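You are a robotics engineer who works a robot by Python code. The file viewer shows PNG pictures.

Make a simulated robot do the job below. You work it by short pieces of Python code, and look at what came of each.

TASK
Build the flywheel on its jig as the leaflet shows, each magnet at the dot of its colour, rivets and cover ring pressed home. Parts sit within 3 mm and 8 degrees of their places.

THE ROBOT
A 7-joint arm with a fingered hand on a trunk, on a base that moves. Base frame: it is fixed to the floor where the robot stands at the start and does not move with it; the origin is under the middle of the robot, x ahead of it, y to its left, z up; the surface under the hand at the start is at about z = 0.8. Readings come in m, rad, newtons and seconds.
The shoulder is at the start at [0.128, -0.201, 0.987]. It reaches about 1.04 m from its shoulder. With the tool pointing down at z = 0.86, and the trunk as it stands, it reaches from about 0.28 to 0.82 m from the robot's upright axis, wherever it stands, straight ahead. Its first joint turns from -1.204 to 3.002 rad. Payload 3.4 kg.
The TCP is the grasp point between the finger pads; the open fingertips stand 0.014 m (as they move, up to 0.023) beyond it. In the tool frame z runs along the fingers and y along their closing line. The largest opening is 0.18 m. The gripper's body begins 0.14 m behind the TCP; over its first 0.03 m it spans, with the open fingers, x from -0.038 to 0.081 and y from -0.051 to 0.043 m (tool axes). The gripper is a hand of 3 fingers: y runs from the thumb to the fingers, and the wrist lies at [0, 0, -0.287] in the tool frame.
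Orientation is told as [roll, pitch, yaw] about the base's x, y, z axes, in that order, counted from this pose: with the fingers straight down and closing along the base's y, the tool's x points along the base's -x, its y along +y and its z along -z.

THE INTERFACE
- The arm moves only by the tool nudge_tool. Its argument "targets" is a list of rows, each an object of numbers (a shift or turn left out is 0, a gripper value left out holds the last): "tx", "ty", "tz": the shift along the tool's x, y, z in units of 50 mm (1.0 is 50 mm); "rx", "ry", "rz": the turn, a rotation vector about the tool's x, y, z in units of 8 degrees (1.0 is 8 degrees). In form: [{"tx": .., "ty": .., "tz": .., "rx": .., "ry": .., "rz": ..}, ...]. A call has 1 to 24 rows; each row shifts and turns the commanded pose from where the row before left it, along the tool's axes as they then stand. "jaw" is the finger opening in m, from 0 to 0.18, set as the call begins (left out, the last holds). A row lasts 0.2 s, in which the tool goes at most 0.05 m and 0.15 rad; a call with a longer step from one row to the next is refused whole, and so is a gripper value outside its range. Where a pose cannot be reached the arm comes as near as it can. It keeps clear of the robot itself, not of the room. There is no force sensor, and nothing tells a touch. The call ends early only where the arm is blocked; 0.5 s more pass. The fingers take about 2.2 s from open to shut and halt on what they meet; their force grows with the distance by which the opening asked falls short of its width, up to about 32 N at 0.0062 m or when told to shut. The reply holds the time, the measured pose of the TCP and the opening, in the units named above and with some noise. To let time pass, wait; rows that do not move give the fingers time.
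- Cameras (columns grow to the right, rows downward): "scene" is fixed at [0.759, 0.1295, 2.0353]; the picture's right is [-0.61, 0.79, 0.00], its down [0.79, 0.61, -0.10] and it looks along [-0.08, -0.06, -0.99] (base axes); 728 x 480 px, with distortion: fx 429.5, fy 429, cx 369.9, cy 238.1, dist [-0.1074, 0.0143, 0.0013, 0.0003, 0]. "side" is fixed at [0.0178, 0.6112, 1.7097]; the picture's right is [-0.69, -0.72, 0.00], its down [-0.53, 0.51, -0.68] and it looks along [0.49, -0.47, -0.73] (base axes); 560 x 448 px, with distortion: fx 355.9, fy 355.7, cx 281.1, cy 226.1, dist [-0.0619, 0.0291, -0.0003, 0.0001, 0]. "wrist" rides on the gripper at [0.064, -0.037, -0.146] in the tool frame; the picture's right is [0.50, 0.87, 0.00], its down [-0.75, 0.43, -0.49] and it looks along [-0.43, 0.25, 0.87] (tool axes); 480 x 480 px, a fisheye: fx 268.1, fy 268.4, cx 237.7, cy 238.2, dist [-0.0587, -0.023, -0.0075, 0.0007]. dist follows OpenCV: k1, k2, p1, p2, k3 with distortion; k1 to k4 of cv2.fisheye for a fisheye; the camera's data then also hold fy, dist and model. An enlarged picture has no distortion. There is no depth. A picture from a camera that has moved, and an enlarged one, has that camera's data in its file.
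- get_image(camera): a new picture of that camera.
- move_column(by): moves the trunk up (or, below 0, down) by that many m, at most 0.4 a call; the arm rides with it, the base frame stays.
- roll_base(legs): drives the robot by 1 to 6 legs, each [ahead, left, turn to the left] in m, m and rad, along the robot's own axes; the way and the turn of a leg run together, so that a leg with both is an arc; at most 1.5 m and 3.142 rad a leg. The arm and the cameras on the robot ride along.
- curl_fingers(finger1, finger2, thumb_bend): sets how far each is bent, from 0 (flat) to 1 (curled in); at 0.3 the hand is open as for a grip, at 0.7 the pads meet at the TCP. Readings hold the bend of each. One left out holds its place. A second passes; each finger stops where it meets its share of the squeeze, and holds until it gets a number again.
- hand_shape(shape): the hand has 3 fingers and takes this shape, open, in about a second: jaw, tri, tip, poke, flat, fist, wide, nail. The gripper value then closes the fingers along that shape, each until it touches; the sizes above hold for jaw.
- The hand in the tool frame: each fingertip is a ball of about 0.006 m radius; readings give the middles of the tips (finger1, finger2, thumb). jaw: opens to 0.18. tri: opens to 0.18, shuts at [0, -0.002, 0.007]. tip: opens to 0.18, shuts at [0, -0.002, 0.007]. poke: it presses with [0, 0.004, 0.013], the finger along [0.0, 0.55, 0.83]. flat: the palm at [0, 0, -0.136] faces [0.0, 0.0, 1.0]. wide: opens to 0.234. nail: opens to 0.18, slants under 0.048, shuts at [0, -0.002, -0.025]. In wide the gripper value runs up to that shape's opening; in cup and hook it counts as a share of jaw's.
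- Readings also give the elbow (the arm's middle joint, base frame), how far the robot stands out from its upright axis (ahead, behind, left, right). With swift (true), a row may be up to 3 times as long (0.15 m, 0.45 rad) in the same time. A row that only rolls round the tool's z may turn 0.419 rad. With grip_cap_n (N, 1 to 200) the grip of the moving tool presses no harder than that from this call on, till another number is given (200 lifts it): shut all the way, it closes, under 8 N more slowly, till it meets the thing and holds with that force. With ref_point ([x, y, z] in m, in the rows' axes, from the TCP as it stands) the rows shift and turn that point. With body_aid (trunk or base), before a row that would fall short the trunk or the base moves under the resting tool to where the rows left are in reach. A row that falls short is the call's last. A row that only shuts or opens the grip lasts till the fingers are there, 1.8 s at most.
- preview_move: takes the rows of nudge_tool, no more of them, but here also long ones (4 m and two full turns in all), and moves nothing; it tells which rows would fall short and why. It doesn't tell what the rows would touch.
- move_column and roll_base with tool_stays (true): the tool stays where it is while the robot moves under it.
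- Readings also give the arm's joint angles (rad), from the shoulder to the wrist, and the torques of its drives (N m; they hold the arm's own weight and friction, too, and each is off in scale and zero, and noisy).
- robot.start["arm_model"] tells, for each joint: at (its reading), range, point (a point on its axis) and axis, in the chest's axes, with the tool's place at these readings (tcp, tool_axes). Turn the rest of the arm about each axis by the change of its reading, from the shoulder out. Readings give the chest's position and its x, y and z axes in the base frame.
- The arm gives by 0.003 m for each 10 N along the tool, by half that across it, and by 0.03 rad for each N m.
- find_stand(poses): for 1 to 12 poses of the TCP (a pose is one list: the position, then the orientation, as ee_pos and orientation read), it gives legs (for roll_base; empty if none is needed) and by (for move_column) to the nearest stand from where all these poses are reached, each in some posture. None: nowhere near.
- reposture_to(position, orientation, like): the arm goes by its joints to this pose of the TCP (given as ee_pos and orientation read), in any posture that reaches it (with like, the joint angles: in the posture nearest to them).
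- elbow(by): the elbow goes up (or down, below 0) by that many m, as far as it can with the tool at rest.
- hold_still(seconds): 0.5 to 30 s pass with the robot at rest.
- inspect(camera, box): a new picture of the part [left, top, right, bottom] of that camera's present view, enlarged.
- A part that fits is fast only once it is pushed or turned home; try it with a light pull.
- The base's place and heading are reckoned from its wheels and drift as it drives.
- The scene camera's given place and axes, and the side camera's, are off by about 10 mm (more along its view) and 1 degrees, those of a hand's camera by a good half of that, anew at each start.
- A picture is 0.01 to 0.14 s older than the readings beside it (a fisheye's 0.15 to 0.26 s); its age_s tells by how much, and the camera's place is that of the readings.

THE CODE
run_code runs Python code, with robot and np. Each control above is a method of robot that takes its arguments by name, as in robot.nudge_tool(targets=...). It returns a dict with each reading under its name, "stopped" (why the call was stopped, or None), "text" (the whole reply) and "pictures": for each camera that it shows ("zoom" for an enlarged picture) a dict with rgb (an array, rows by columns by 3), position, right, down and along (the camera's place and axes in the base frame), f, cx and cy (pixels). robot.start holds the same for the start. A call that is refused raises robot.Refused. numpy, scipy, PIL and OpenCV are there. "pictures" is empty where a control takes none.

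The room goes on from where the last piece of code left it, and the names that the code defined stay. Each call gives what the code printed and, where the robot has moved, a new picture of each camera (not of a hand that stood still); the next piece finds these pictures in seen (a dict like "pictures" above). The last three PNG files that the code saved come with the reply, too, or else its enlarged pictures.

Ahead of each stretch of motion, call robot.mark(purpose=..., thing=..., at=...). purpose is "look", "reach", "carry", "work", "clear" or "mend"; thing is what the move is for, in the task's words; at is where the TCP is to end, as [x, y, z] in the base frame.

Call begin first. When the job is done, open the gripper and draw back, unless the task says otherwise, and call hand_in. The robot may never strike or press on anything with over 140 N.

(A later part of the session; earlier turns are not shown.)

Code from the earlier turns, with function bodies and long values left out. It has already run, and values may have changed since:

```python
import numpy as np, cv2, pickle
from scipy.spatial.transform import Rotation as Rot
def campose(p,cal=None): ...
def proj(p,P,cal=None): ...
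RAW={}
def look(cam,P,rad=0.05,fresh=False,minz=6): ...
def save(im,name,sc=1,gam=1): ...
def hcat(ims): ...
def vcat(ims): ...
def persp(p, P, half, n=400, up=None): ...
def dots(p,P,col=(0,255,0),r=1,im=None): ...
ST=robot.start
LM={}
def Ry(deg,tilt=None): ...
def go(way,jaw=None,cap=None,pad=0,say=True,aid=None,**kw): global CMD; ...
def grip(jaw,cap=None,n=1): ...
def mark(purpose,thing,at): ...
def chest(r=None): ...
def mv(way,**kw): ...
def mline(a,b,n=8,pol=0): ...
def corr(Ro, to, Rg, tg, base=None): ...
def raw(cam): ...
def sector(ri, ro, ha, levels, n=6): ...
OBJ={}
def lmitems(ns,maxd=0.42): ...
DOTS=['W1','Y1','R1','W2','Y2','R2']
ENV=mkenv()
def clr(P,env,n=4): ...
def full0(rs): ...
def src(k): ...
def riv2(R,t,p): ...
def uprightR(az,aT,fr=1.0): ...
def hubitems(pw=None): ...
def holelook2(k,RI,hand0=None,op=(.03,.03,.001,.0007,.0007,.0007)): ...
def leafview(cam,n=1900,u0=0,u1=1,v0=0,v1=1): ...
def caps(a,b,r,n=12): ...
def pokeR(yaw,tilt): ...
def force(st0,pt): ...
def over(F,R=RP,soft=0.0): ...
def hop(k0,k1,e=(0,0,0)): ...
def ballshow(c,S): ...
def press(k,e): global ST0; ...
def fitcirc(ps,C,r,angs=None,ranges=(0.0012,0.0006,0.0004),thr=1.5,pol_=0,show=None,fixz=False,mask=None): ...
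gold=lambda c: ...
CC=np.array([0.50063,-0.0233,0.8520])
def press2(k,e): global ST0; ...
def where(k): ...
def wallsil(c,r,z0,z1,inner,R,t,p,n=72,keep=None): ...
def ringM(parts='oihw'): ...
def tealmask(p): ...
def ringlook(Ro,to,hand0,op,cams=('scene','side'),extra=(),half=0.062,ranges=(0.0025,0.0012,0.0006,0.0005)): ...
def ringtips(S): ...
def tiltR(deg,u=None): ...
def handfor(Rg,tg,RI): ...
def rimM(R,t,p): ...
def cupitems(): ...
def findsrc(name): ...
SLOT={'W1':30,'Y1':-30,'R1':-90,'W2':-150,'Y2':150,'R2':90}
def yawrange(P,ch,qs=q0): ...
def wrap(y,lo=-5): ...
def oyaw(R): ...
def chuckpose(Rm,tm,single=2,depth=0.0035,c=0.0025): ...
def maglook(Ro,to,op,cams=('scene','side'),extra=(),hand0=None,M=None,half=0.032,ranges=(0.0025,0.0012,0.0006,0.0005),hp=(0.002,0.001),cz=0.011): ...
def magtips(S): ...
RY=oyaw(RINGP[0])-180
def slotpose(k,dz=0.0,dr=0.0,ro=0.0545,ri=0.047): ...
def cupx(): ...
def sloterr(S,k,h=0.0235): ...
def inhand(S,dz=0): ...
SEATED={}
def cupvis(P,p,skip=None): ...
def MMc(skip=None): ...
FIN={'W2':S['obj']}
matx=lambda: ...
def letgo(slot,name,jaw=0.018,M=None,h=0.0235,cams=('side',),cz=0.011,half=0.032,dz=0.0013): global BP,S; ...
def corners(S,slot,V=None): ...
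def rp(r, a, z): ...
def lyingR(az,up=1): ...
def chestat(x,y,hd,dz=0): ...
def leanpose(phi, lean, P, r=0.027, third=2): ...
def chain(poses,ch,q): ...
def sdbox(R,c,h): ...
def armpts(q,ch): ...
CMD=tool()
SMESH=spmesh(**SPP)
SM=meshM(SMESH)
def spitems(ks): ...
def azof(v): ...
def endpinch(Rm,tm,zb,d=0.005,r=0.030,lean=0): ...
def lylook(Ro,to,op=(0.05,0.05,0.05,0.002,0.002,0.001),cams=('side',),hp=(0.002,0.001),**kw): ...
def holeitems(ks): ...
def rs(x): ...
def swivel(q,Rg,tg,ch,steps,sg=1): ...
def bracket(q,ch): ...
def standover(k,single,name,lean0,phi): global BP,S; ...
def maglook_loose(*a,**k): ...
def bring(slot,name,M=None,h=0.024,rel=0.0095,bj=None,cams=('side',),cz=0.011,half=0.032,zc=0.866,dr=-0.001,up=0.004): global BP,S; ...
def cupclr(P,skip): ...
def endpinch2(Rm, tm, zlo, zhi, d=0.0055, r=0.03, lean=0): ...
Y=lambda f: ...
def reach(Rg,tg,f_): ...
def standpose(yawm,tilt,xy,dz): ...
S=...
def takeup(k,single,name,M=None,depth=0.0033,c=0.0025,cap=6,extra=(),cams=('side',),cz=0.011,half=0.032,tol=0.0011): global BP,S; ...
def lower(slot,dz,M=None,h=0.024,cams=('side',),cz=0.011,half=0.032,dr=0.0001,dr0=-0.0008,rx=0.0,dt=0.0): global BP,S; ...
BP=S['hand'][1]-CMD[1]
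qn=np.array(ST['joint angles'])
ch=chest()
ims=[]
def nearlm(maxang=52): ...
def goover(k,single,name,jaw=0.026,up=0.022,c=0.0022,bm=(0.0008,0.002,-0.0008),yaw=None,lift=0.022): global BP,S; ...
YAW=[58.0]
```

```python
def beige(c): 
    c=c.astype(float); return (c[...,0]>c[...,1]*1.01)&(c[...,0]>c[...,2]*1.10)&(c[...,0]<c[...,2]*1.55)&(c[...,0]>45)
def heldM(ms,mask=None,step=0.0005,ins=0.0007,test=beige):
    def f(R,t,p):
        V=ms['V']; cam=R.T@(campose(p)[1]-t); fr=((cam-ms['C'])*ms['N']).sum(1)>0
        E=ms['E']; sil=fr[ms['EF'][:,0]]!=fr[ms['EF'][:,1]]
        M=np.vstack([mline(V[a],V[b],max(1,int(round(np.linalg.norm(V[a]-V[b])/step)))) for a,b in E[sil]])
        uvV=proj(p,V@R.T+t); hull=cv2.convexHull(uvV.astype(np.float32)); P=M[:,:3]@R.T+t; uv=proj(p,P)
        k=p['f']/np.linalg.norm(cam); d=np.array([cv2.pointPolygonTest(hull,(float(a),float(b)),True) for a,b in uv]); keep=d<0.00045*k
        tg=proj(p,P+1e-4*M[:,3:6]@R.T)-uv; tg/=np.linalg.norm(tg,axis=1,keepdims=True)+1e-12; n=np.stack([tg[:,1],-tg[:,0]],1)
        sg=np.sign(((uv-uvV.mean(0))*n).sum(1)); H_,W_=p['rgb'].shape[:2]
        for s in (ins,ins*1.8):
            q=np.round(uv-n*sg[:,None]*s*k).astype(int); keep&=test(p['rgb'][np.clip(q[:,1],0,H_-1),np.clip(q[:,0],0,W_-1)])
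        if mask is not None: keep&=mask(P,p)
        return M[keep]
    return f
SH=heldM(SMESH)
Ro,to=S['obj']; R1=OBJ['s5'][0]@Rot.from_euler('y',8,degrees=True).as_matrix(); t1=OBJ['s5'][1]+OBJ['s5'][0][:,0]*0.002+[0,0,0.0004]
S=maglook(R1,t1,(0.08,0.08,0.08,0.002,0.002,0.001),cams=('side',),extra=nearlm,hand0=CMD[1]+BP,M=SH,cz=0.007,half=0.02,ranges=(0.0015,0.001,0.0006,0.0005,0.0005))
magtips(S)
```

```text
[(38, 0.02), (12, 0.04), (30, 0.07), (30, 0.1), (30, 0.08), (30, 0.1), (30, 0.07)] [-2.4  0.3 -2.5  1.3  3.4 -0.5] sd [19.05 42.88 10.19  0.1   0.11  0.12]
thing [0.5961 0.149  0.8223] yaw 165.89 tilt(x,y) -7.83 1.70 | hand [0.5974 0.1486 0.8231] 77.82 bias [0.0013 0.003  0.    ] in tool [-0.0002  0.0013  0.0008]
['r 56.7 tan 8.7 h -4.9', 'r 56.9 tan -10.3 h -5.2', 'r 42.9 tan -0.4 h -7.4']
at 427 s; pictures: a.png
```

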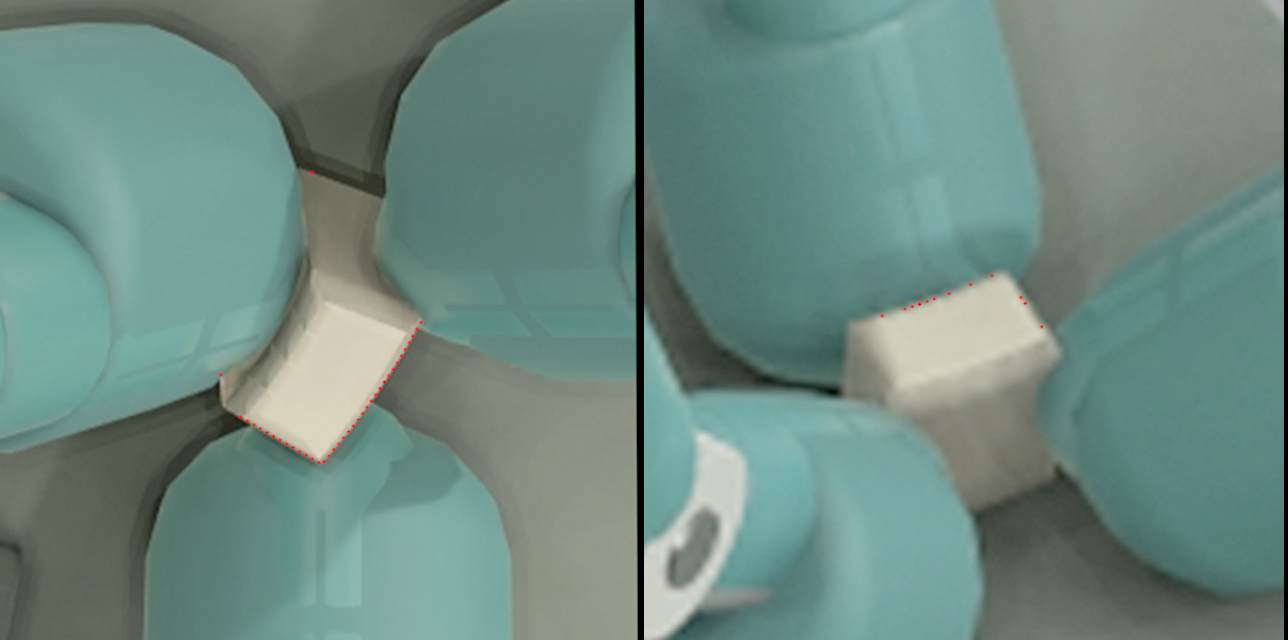

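```python
def notteal(c):
    c=c.astype(float); return (c[...,0]>c[...,1]*0.93)&(c[...,0]>c[...,2]*1.0)&(c[...,0]>30)
def creaseM(mask=None):
    # middle of the top chamfer on the faces turned to the camera, and the upright edges between two seen faces
    ms=sector(0.047,0.0545,6.5,[(0,0.0006,0.0006),(-0.0004,0.0002,0.0002),(-0.014,0,0),(-0.0152,0,0)],3); m=ms['m']; V=ms['V']
    def f(R,t,p):
        cam=R.T@(campose(p)[1]-t); L=[]
        for i in range(m):
            a,b=V[m+i],V[m+(i+1)%m]; nrm=np.cross(b-a,[0,0,1.]); nrm/=np.linalg.norm(nrm); nrm*=np.sign(nrm@((a+b)/2*[1,1,0]))
            if nrm@(cam-a)/np.linalg.norm(cam-a)>0.25: L.append(mline(a+(b-a)*0.12,b-(b-a)*0.12,max(1,int(np.linalg.norm(b-a)/0.0007))))
        M=np.vstack(L); P=M[:,:3]@R.T+t; q=np.round(proj(p,P)).astype(int); H_,W_=p['rgb'].shape[:2]
        keep=notteal(p['rgb'][np.clip(q[:,1],0,H_-1),np.clip(q[:,0],0,W_-1)])
        return M[keep]
    return f
SH=heldM(SMESH,test=notteal)
S=maglook(*S['obj'],(0.08,0.08,0.08,0.002,0.002,0.001),cams=('side',),extra=nearlm,hand0=CMD[1]+BP,M=SH,cz=0.007,half=0.02,ranges=(0.0012,0.0008,0.0006,0.0005,0.0005))
magtips(S); print('tilt in hand',np.round(np.degrees(Rot.from_matrix(OBJ['s5'][0].T@S['obj'][0]).as_rotvec()),1))
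```

```text
[(59, 0.02), (69, 0.06), (30, 0.08), (30, 0.08), (30, 0.08), (30, 0.06)] [-2.1  0.8 -2.2  1.3  3.3 -0.5] sd [ 8.57 13.86  9.78  0.07  0.08  0.1 ]
thing [0.5962 0.149  0.8223] yaw 165.82 tilt(x,y) -6.92 1.50 | hand [0.5974 0.1485 0.8231] 77.84 bias [0.0013 0.0029 0.    ] in tool [-0.0002  0.0013  0.0008]
['r 56.6 tan 8.8 h -5.0', 'r 56.9 tan -10.3 h -5.3', 'r 42.8 tan -0.4 h -7.3']
tilt in hand [-0.1  7.1 -2. ]
at 427 s; pictures: a.png
```

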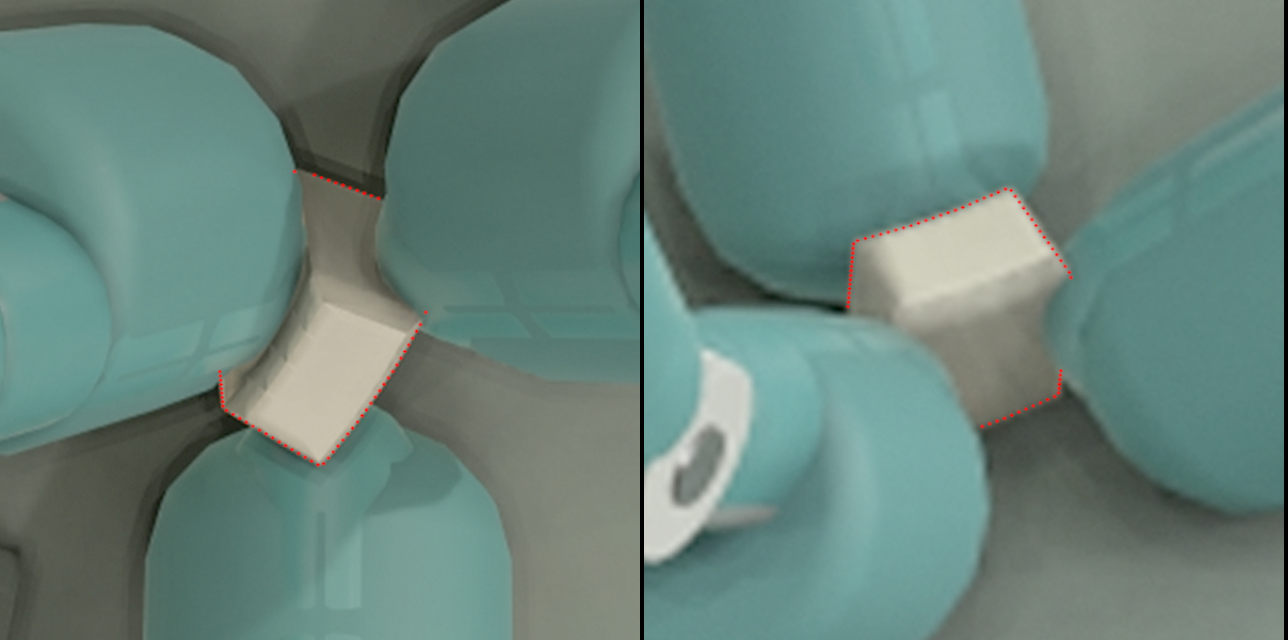

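```python
HS=0.0152
def SHc(skip=None): return heldM(SMESH,test=notteal,mask=lambda P,p:cupvis(P,p,skip))
bring(180,'spacer',M=SHc(),h=HS,cz=0.007,half=0.02,up=0.0055,dr=-0.0005,rel=0.011,bj=(0.001,0.0014,-0.0006))
```

```text
t=429.2 pos [ 0.4491 -0.0194  0.8752] yaw 86.12 | err mm [-1.4  0.3  1.3] mrad [1.4 7.6 0.8] w 0.0081 stop None
   q [1.244, 1.553, -1.377, 1.908, -1.585, 1.525, 0.424] tips [[8.4, 6.1, 6.4], [-9.9, 6.9, 7.5], [-0.1, -7.9, 6.5]] bend [0.68, 0.68, 0.69]
[(57, 0.03), (62, 0.14), (56, 0.08), (30, 0.03), (30, 0.07), (30, 0.09)] [ 2.   0.1 -0.6  0.7  2.6 -0.6] sd [9.51 9.13 9.88 0.08 0.1  0.11]
thing [ 0.4497 -0.0171  0.8739] yaw 174.71 tilt(x,y) 6.95 -0.53 | hand [ 0.4506 -0.017   0.8738] 86.07 bias [ 0.0001  0.0026 -0.0001] in tool [0.0002 0.0009 0.    ]
['r 56.4 tan 8.4 h -6.4', 'r 57.9 tan -9.9 h -7.4', 'r 42.0 tan -0.5 h -6.6']
slot 180 top (rad,tan,z) [ 0.   -0.84 21.9 ] bottom [ 1.85 -0.79  6.81] rot (about rad,tan,z) [ 0.15 -6.99  0.66]
at 429 s; pictures: scene, wrist, side, a.png
```

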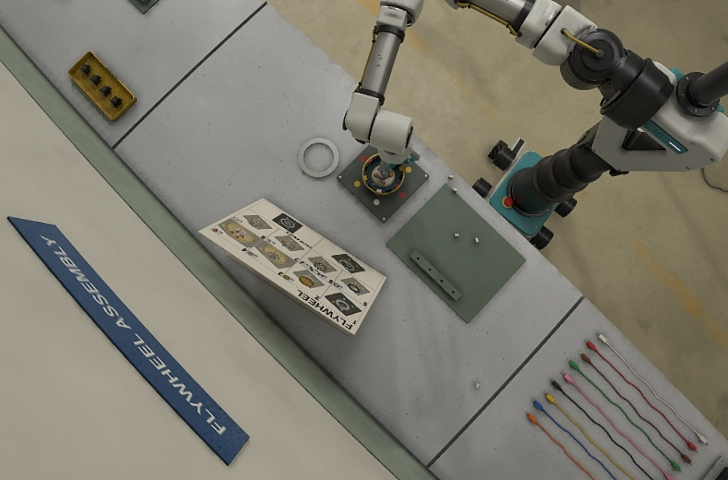

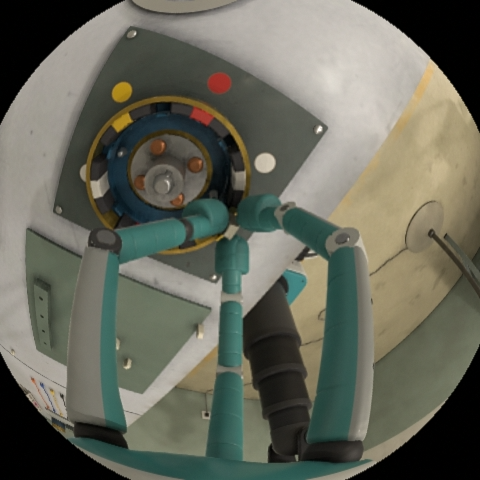

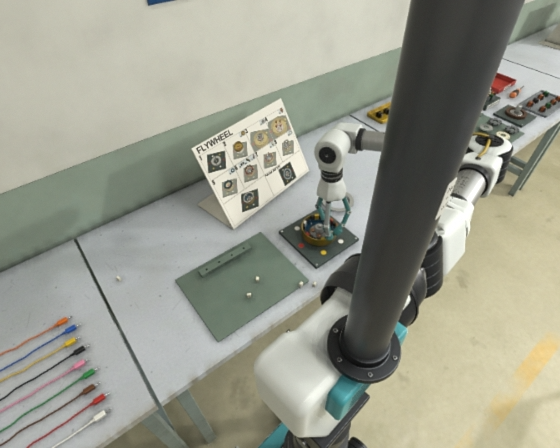

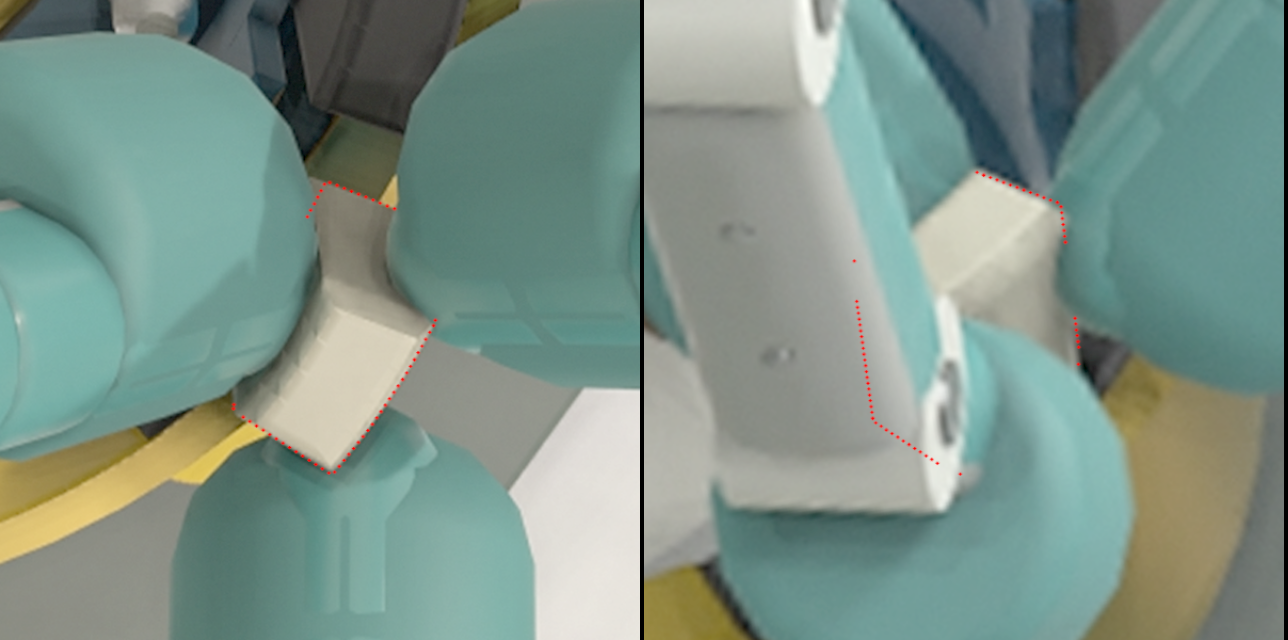

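```python
for c in ('scene','side'): raw(c)
Ro,to=S['obj']; cen=to-Ro[:,2]*0.007; ims=[]
for c in ('wrist','side','scene'):
    p=look(c,cen,0.014)
    if c=='wrist': p['adj']=S['adj']
    q=persp(p,cen,0.014,620,up=[0,0,1] if c=='side' else None); ims.append(dots(q,(SMESH['V']@Ro.T+to)[[8,11,12,15,16,19,20,23]],(255,0,0),r=2))
save(hcat(ims),'a.png',gam=0.55)
```

```text
at 429 s; pictures: a.png
```

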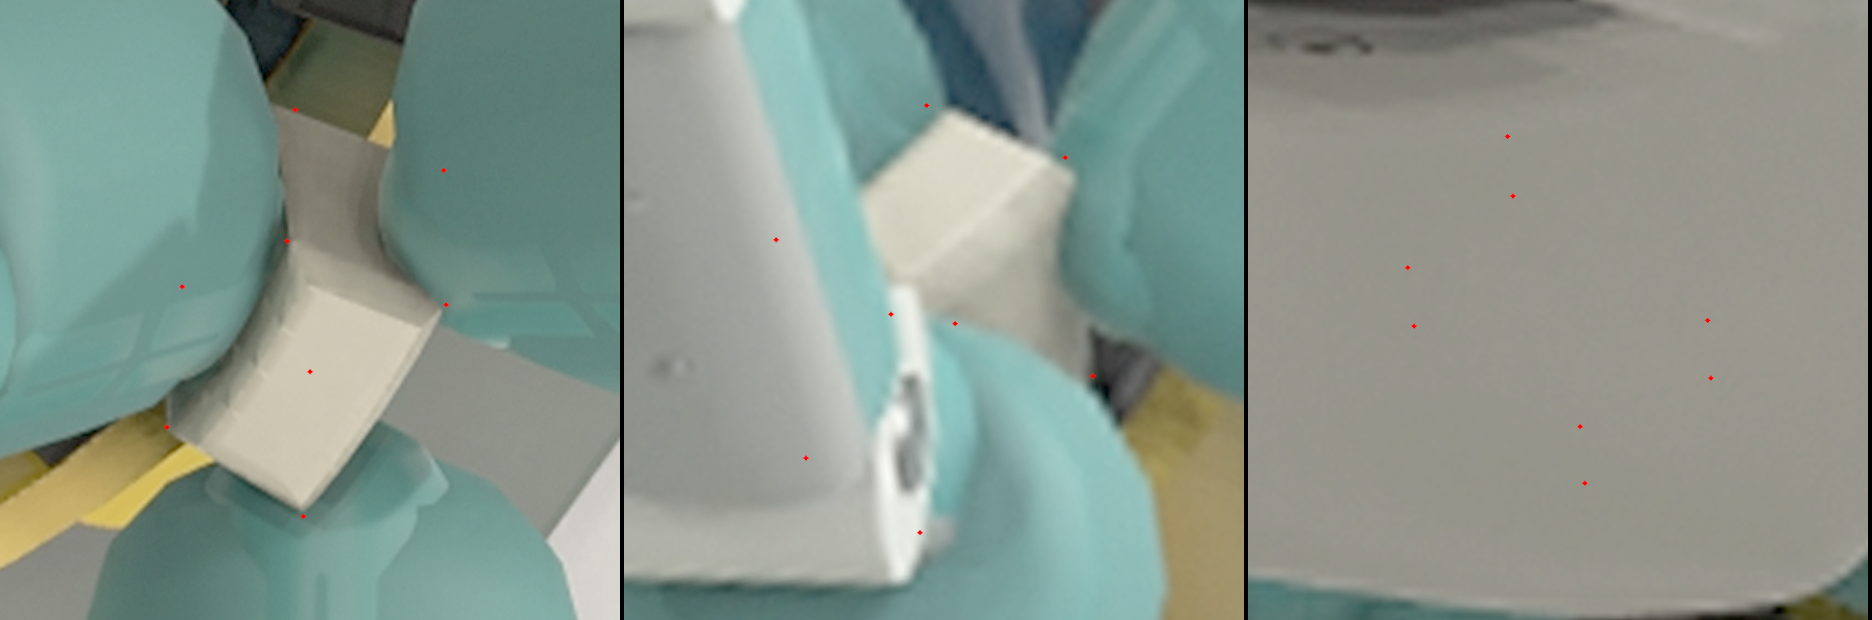

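```python
for c,pts in (('wrist',[(330,180),(350,370),(200,390),(520,450),(340,80)]),('side',[(340,200),(390,260),(430,330),(150,300),(150,520)])):
    p=look(c,cen,0.014)
    if c=='wrist': p['adj']=S['adj']
    im=persp(p,cen,0.014,620,up=[0,0,1] if c=='side' else None)['rgb']; print(c,[im[y-3:y+4,x-3:x+4].reshape(-1,3).mean(0).round().tolist() for x,y in pts])
def beige(c):
    c=cv2.blur(c.astype(np.float32)[None],(3,1))[0]; return (c[...,0]>c[...,1]*0.95)&(c[...,0]-c[...,2]>0.10*c[...,0])&(c[...,0]<c[...,2]*1.7)&(c[...,0]>35)
def SHc(skip=None): return heldM(SMESH,test=beige,mask=lambda P,p:cupvis(P,p,skip))
for ty in (0,-4):
    Rs,ts=slotpose(180); R1=Rs@Rot.from_euler('y',ty,degrees=True).as_matrix()
    S=maglook(R1,to+Rs[:,0]*0.0004-[0,0,0.0006],(0.08,0.08,0.08,0.002,0.002,0.002),cams=('side',),extra=cupx,hand0=S['hand'][1],M=SHc(),cz=0.007,half=0.014,ranges=(0.0012,0.0008,0.0006,0.0005,0.0005))
    magtips(S); sloterr(S,180,HS)
```

```text
wrist [[68.0, 64.0, 52.0], [170.0, 161.0, 134.0], [34.0, 39.0, 30.0], [89.0, 93.0, 82.0], [34.0, 38.0, 22.0]]
side [[188.0, 187.0, 162.0], [125.0, 125.0, 108.0], [87.0, 87.0, 77.0], [124.0, 128.0, 121.0], [127.0, 129.0, 119.0]]
[(53, 0.02), (25, 0.11), (57, 0.07), (30, 0.04), (30, 0.07), (30, 0.09)] [ 1.7  0.3 -0.6  0.7  2.6 -0.5] sd [ 8.93 13.04 10.54  0.08  0.09  0.1 ]
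thing [ 0.4496 -0.0171  0.8739] yaw 174.22 tilt(x,y) 3.90 -0.82 | hand [ 0.4506 -0.017   0.8738] 86.07 bias [ 0.0002  0.0027 -0.0001] in tool [0.0002 0.001  0.0001]
['r 56.6 tan 8.4 h -5.9', 'r 58.3 tan -9.8 h -7.1', 'r 42.3 tan -0.5 h -7.0']
slot 180 top (rad,tan,z) [ 0.09 -0.83 21.87] bottom [ 1.14 -0.94  6.71] rot (about rad,tan,z) [-0.42 -3.97  0.16]
[(54, 0.03), (24, 0.14), (57, 0.07), (30, 0.04), (30, 0.07), (30, 0.09)] [ 1.7  0.5 -0.5  0.7  2.6 -0.5] sd [ 9.66 11.19 10.66  0.08  0.1   0.11]
thing [ 0.4497 -0.0171  0.8739] yaw 174.43 tilt(x,y) 6.67 -0.78 | hand [ 0.4507 -0.017   0.8738] 86.07 bias [ 0.0002  0.0027 -0.0001] in tool [0.0001 0.0009 0.0001]
['r 56.4 tan 8.4 h -6.2', 'r 58.0 tan -9.9 h -7.4', 'r 42.0 tan -0.5 h -6.6']
slot 180 top (rad,tan,z) [ 0.01 -0.86 21.85] bottom [ 1.79 -0.88  6.76] rot (about rad,tan,z) [-0.11 -6.73  0.37]
at 429 s; pictures: a.png
```

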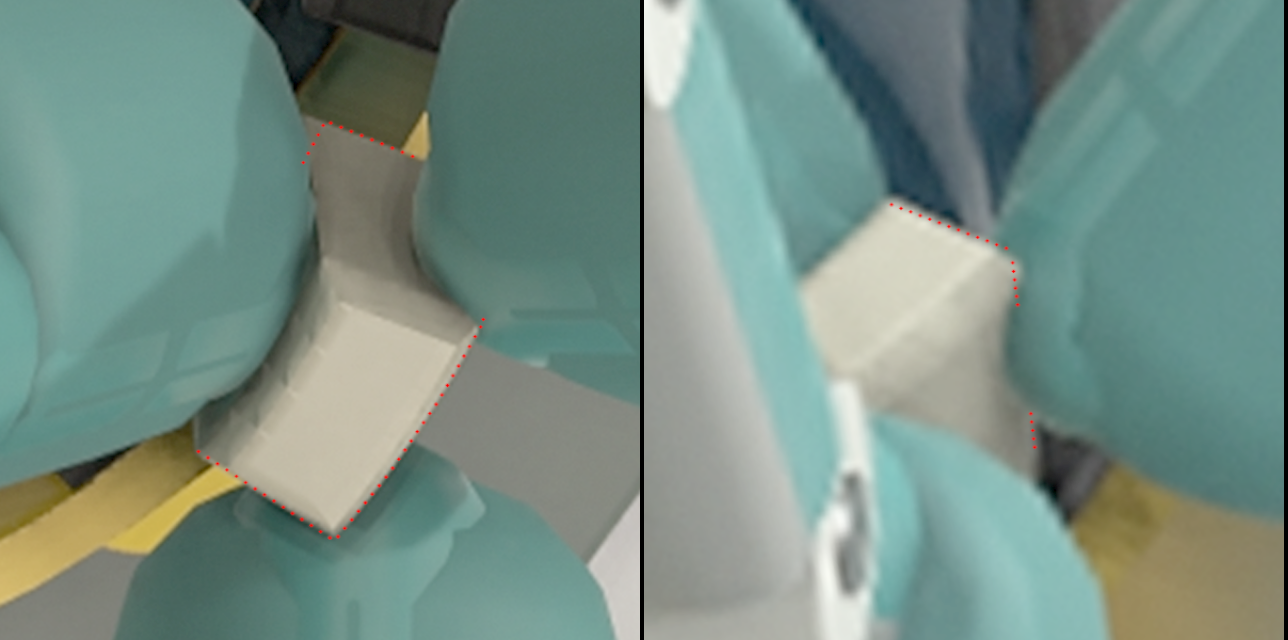

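```python
def isteal(c):
    c=c.astype(float); return (c[...,1]>c[...,0]*1.22)&(c[...,2]>c[...,0]*1.15)&(c[...,1]>c[...,2]*0.93)&(c[...,1]>25)
def heldM(ms,mask=None,step=0.0005,ins=0.0006,test=None):
    def f(R,t,p):
        V=ms['V']; cam=R.T@(campose(p)[1]-t); fr=((cam-ms['C'])*ms['N']).sum(1)>0
        E=ms['E']; sil=fr[ms['EF'][:,0]]!=fr[ms['EF'][:,1]]
        M=np.vstack([mline(V[a],V[b],max(1,int(round(np.linalg.norm(V[a]-V[b])/step)))) for a,b in E[sil]])
        uvV=proj(p,V@R.T+t); hull=cv2.convexHull(uvV.astype(np.float32)); P=M[:,:3]@R.T+t; uv=proj(p,P)
        k=p['f']/np.linalg.norm(cam); d=np.array([cv2.pointPolygonTest(hull,(float(a),float(b)),True) for a,b in uv]); keep=d<0.00045*k
        tg=proj(p,P+1e-4*M[:,3:6]@R.T)-uv; tg/=np.linalg.norm(tg,axis=1,keepdims=True)+1e-12; n=np.stack([tg[:,1],-tg[:,0]],1)
        sg=np.sign(((uv-uvV.mean(0))*n).sum(1)); H_,W_=p['rgb'].shape[:2]
        if '_bl' not in p: p['_bl']=cv2.blur(p['rgb'].astype(np.float32),(3,3))
        def at(s): q=np.round(uv+n*sg[:,None]*s*k).astype(int); return p['_bl'][np.clip(q[:,1],0,H_-1),np.clip(q[:,0],0,W_-1)]
        for s in (ins,ins*1.8):
            c=at(-s); keep&=(c[:,0]>c[:,1]*0.86)&(c[:,0]-c[:,2]>0.085*c[:,0])&(c[:,0]<c[:,2]*1.7)&(c[:,0]>22)
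        low=M[:,2]<-0.0022
        for s in (0.0,0.0005,0.001,0.0016): keep&=~(low&isteal(at(s)))
        if mask is not None: keep&=mask(P,p)
        return M[keep]
    return f
def SHc(skip=None): return heldM(SMESH,mask=lambda P,p:cupvis(P,p,skip))
SH=heldM(SMESH)
for ty in (0,-4):
    Rs,ts=slotpose(180); R1=Rs@Rot.from_euler('y',ty,degrees=True).as_matrix()
    S=maglook(R1,to+Rs[:,0]*0.0004-[0,0,0.0006],(0.08,0.08,0.08,0.002,0.002,0.002),cams=('side',),extra=cupx,hand0=S['hand'][1],M=SHc(),cz=0.007,half=0.014,ranges=(0.0012,0.0008,0.0006,0.0005,0.0005))
    magtips(S); sloterr(S,180,HS)
```

```text
[(51, 0.02), (19, 0.04), (57, 0.07), (30, 0.04), (30, 0.07), (30, 0.09)] [ 1.4  0.6 -0.6  0.7  2.6 -0.6] sd [ 8.66 20.49 10.51  0.1   0.09  0.1 ]
thing [ 0.4495 -0.0172  0.8739] yaw 173.80 tilt(x,y) -1.47 -0.97 | hand [ 0.4507 -0.017   0.8738] 86.06 bias [ 0.0002  0.0027 -0.0001] in tool [0.0002 0.0012 0.    ]
['r 56.9 tan 8.5 h -5.4', 'r 58.8 tan -9.8 h -6.6', 'r 42.8 tan -0.5 h -7.8']
slot 180 top (rad,tan,z) [ 0.22 -0.79 21.92] bottom [-0.14 -1.09  6.73] rot (about rad,tan,z) [-1.12  1.36 -0.26]
[(52, 0.02), (18, 0.07), (57, 0.07), (30, 0.04), (30, 0.06), (30, 0.09)] [ 1.7  0.4 -0.6  0.7  2.6 -0.5] sd [ 8.43 30.73 10.56  0.1   0.09  0.1 ]
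thing [ 0.4496 -0.0171  0.8739] yaw 174.16 tilt(x,y) 2.85 -0.92 | hand [ 0.4507 -0.017   0.8738] 86.07 bias [ 0.0002  0.0027 -0.0001] in tool [0.0002 0.001  0.    ]
['r 56.7 tan 8.4 h -5.8', 'r 58.4 tan -9.8 h -7.0', 'r 42.4 tan -0.5 h -7.2']
slot 180 top (rad,tan,z) [ 0.11 -0.82 21.88] bottom [ 0.88 -0.98  6.7 ] rot (about rad,tan,z) [-0.62 -2.93  0.1 ]
at 429 s; pictures: a.png
```

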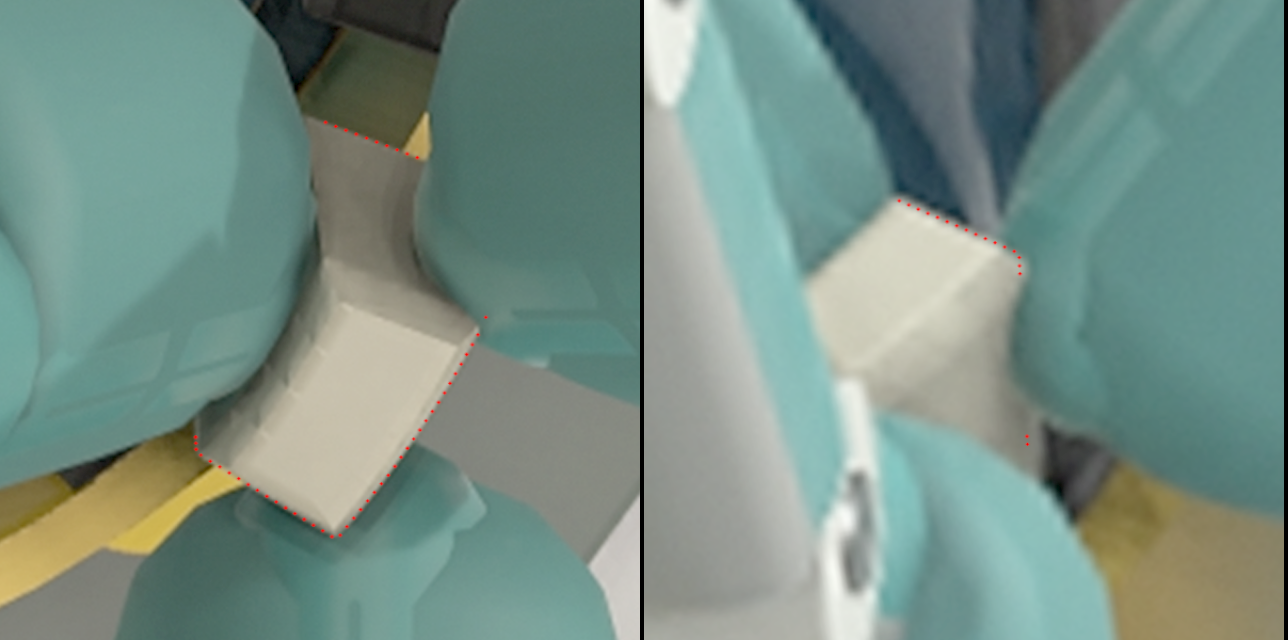

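```python
def gapoff(a):
    # tangential offset of the gap's middle, from the two magnets' measured places
    o=[]
    for k,s in SLOT.items():
        if abs((s-a+180)%360-180)==30: Rs,ts=slotpose(k); o.append((Rs.T@(FIN[k][1]-ts))[1])
    return float(np.mean(o))
def lowersp(a,dz,obj=None,dr=0.0003,cams=('side',),op=(0.02,0.015,0.02,0.001,0.001,0.0007)):
    global BP,S
    BP=S['hand'][1]-CMD[1]; Ro,to=S['obj'] if obj is None else obj; way=[]; dt=gapoff(a)
    R,t=S['hand']; S['RI']=(R.T@Ro,R.T@(to-t))
    st=[(HS+0.0028,-0.0006,0.15),(HS-0.0012,-0.0005,0.08),(dz,dr,0.08)]
    for z,r_,sp in st:
        if z+CC[2]>to[2]-0.0005 and z!=dz: continue
        Rs,ts=slotpose(a,dz=z,dr=r_); w=corr(Ro,to,Rs,ts+Rs[:,1]*dt); way.append((w[0]+BP,w[1],sp))
    mv(way,pad=3,rnd=0.001,say=True)
    S=maglook(*inhand(S),op,cams=cams,extra=cupx,hand0=CMD[1]+BP,M=SHc(),cz=0.005,half=0.018,ranges=(0.0015,0.001,0.0006,0.0005))
    magtips(S); sloterr(S,a,HS); print('gap',dt)
Ro,to=S['obj']
lowersp(180,0.0126,obj=(Ro@Rot.from_euler('y',0.8,degrees=True).as_matrix(),to))
```

```text
t=431.2 pos [ 0.4494 -0.0199  0.8648] yaw 86.04 | err mm [-0.8  0.5  0.2] mrad [7.3 4.9 1.7] w 0.008 stop None
   q [1.227, 1.576, -1.388, 1.939, -1.614, 1.466, 0.436] tips [[9.3, 5.5, 6.6], [-10.3, 5.9, 7.2], [-0.1, -7.9, 6.5]] bend [0.68, 0.68, 0.69]
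[(43, 0.01), (28, 0.12), (55, 0.08), (30, 0.06), (30, 0.05), (30, 0.09)] [ 2.4 -0.6 -0.5  0.4  2.2 -0.2] sd [16.61 12.9   8.34  0.07  0.09  0.09]
thing [ 0.4498 -0.0178  0.864 ] yaw 172.15 tilt(x,y) 0.56 0.73 | hand [ 0.4499 -0.0181  0.8646] 86.04 bias [-0.0004  0.0023 -0.0001] in tool [-0.0003  0.      0.0006]
['r 56.9 tan 9.9 h -5.6', 'r 58.6 tan -9.6 h -6.0', 'r 43.4 tan -0.3 h -6.6']
slot 180 top (rad,tan,z) [-0.15 -0.2  11.98] bottom [-0.02  0.   -3.22] rot (about rad,tan,z) [ 0.79 -0.47 -1.91]
gap -7.373137698100711e-05
at 431 s; pictures: scene, wrist, side, a.png
```

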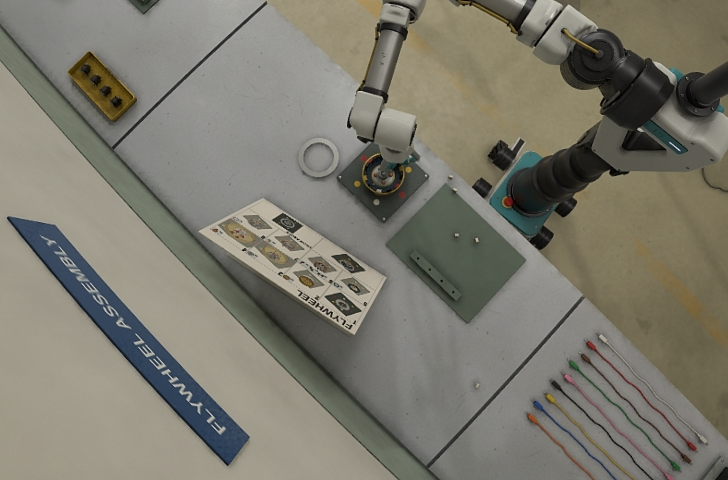

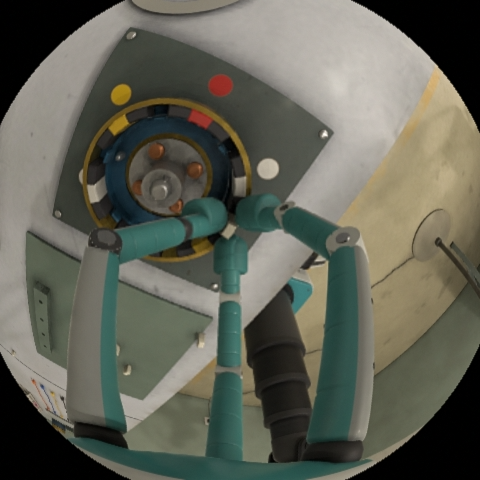

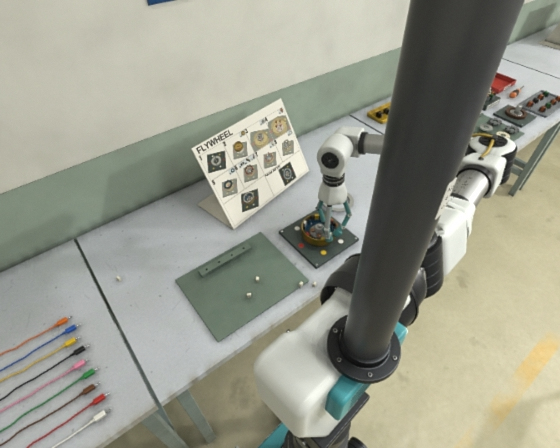

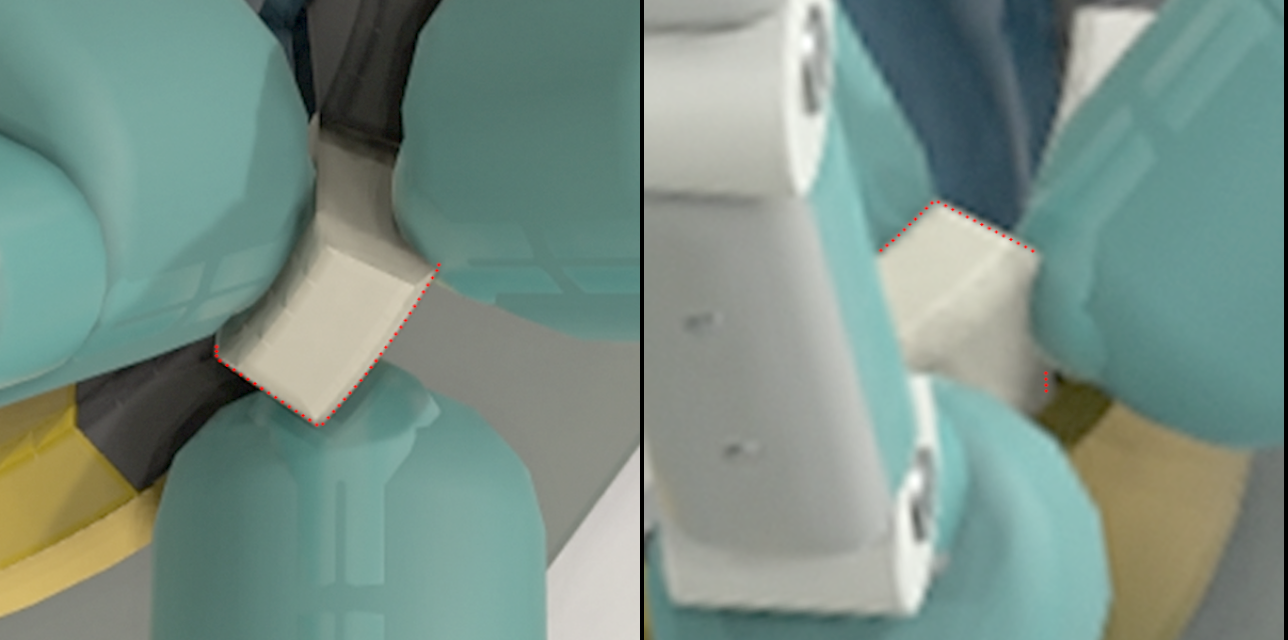

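```python
def topM():
    V=SMESH['V']; m=SMESH['m']; W=(V[:m]+V[m:2*m])/2
    M=np.vstack([mline(W[i],W[(i+1)%m],max(1,int(np.linalg.norm(W[i]-W[(i+1)%m])/0.0006))) for i in range(m)]); return M
def letsp(a,jaw=0.020,dz=0.001,cams=('side',)):
    global BP,S
    BP=S['hand'][1]-CMD[1]; mark('clear','spacer',CMD[1]+BP); grip(jaw,n=3); looksp(a,dz,cams)
def looksp(a,dz=0.001,cams=('side',)):
    global S
    Rs,ts=slotpose(a,dz=dz)
    S=maglook(Rs,ts+Rs[:,1]*gapoff(a),(0.02,0.02,0.02,0.0007,0.0007,0.003),cams=cams,extra=cupx,hand0=CMD[1]+BP,M=SHc(),cz=0.003,half=0.02,ranges=(0.002,0.001,0.0006,0.0005))
    magtips(S); sloterr(S,a,HS)
letsp(180)
```

```text
t=432.8 pos [ 0.4497 -0.0208  0.8642] yaw 86.04 | err mm [-0.5 -0.4 -0.4] mrad [7.3 4.9 1.7] w 0.0193 stop None
   q [1.225, 1.574, -1.388, 1.936, -1.616, 1.464, 0.435] tips [[14.5, 9.2, 7.0], [-14.4, 8.3, 7.1], [-0.2, -15.9, 9.1]] bend [0.66, 0.66, 0.66]
[(58, 0.05), (25, 0.06), (56, 0.06), (30, 0.06), (30, 0.07), (30, 0.09)] [ 1.3  1.4 -1.5  0.1  2.8 -1. ] sd [16.78  8.48  8.61  0.06  0.09  0.09]
thing [ 0.4493 -0.0178  0.8528] yaw 173.34 tilt(x,y) -0.58 -0.45 | hand [ 0.45   -0.0184  0.863 ] 86.04 bias [-0.0002  0.002  -0.0016] in tool [-0.0006 -0.0002  0.0103]
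['r 61.0 tan 15.4 h 4.4', 'r 61.0 tan -13.5 h 3.9', 'r 35.0 tan -0.4 h -0.5']
slot 180 top (rad,tan,z) [ 0.36 -0.09  0.77] bottom [  0.22  -0.23 -14.43] rot (about rad,tan,z) [-0.51  0.53 -0.72]
at 433 s; pictures: scene, wrist, side, a.png
```

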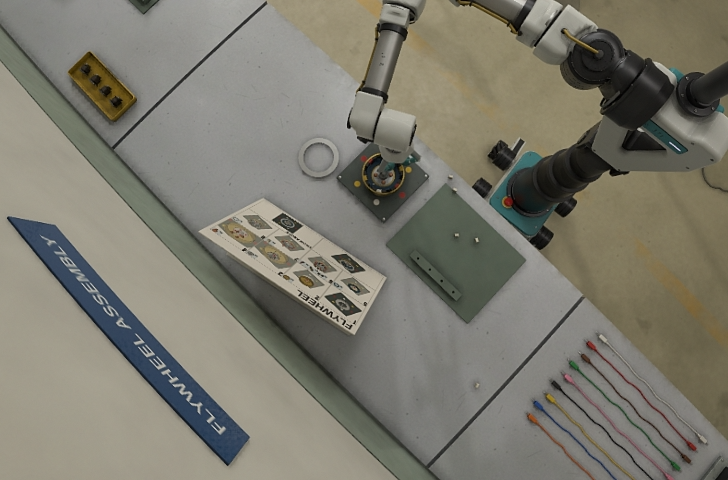

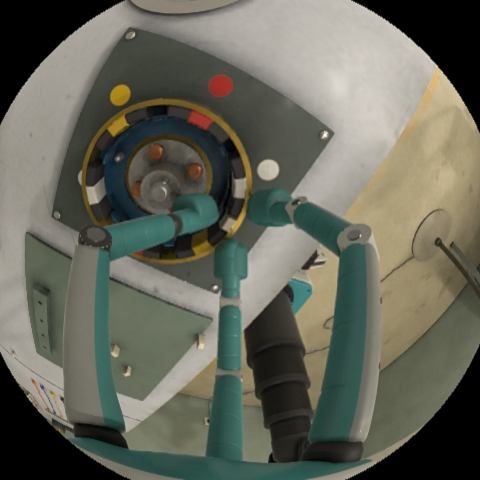

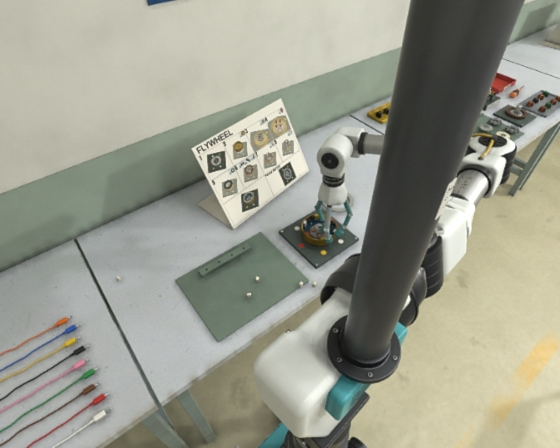

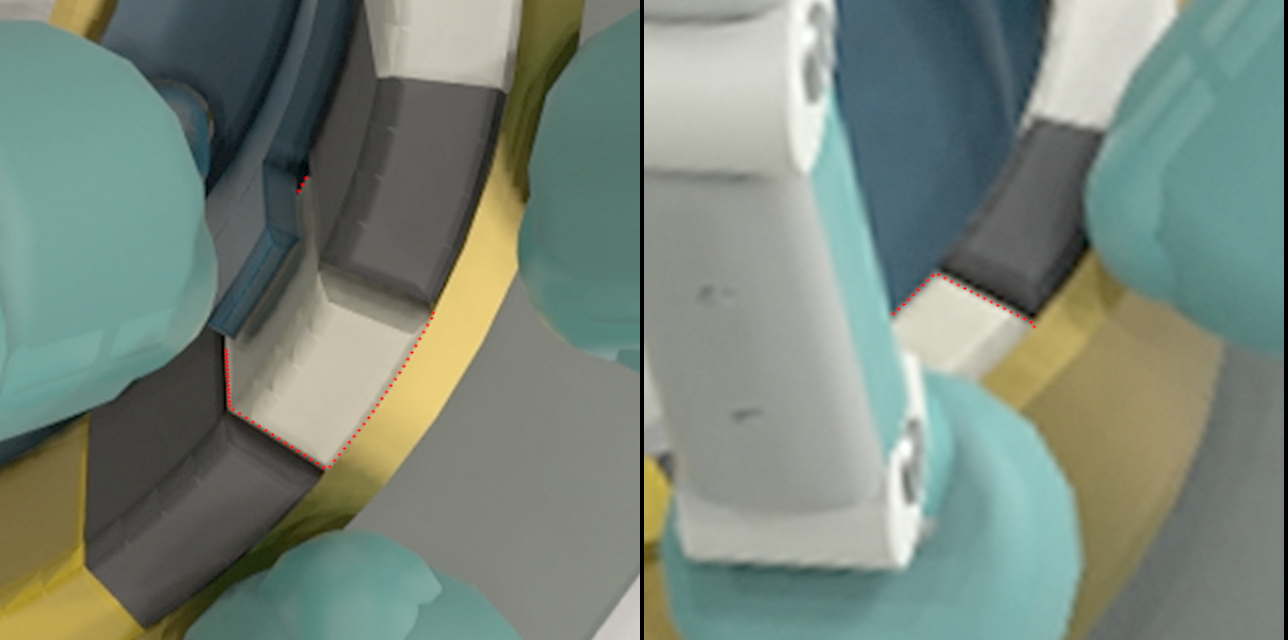

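```python
SEATED[180]=6.6; FIN[180]=S['obj']; ENV.pop('s5',None); YAW[0]=86.0
goover('s3',0,'spacer',c=0.003,bm=(0.001,0.003,0.0))
```

```text
goal [0.5077 0.2457 0.8249] yaw 86.0 -> 76.45346697824522 [(6.0, 'mat'), (6.0, 's3'), (11.7, 'table'), (17.6, 's4')]
t=435.3 pos [0.5062 0.2429 0.8485] yaw 76.55 | err mm [-0.5  0.2  1.6] mrad [3.2 0.3 1.6] w 0.0261 stop None
   q [1.292, 0.956, -1.438, 2.047, -1.798, 1.538, 1.319] tips [[17.5, 9.8, 6.5], [-17.2, 10.5, 7.0], [-0.4, -19.3, 7.0]] bend [0.64, 0.64, 0.64]
[(79, 0.02), (82, 0.05), (30, 0.12), (23, 0.1)] [-0.3 -1.1 -1.4  1.2  3.  -0.9] sd [2.79 2.69 7.03 0.13 0.1  0.2 ]
thing [0.5054 0.2436 0.8214] yaw 46.36 tilt(x,y) -0.01 0.03 | hand [0.5074 0.2455 0.8465] 76.48 bias [ 0.0007  0.0028 -0.0004] in tool [0.0024 0.0015 0.0251]
['r 33.5 tan -0.4 h 18.6', 'r 65.6 tan 17.6 h 18.2', 'r 65.7 tan -16.6 h 18.1']
at 435 s; pictures: scene, wrist, side, a.png
```

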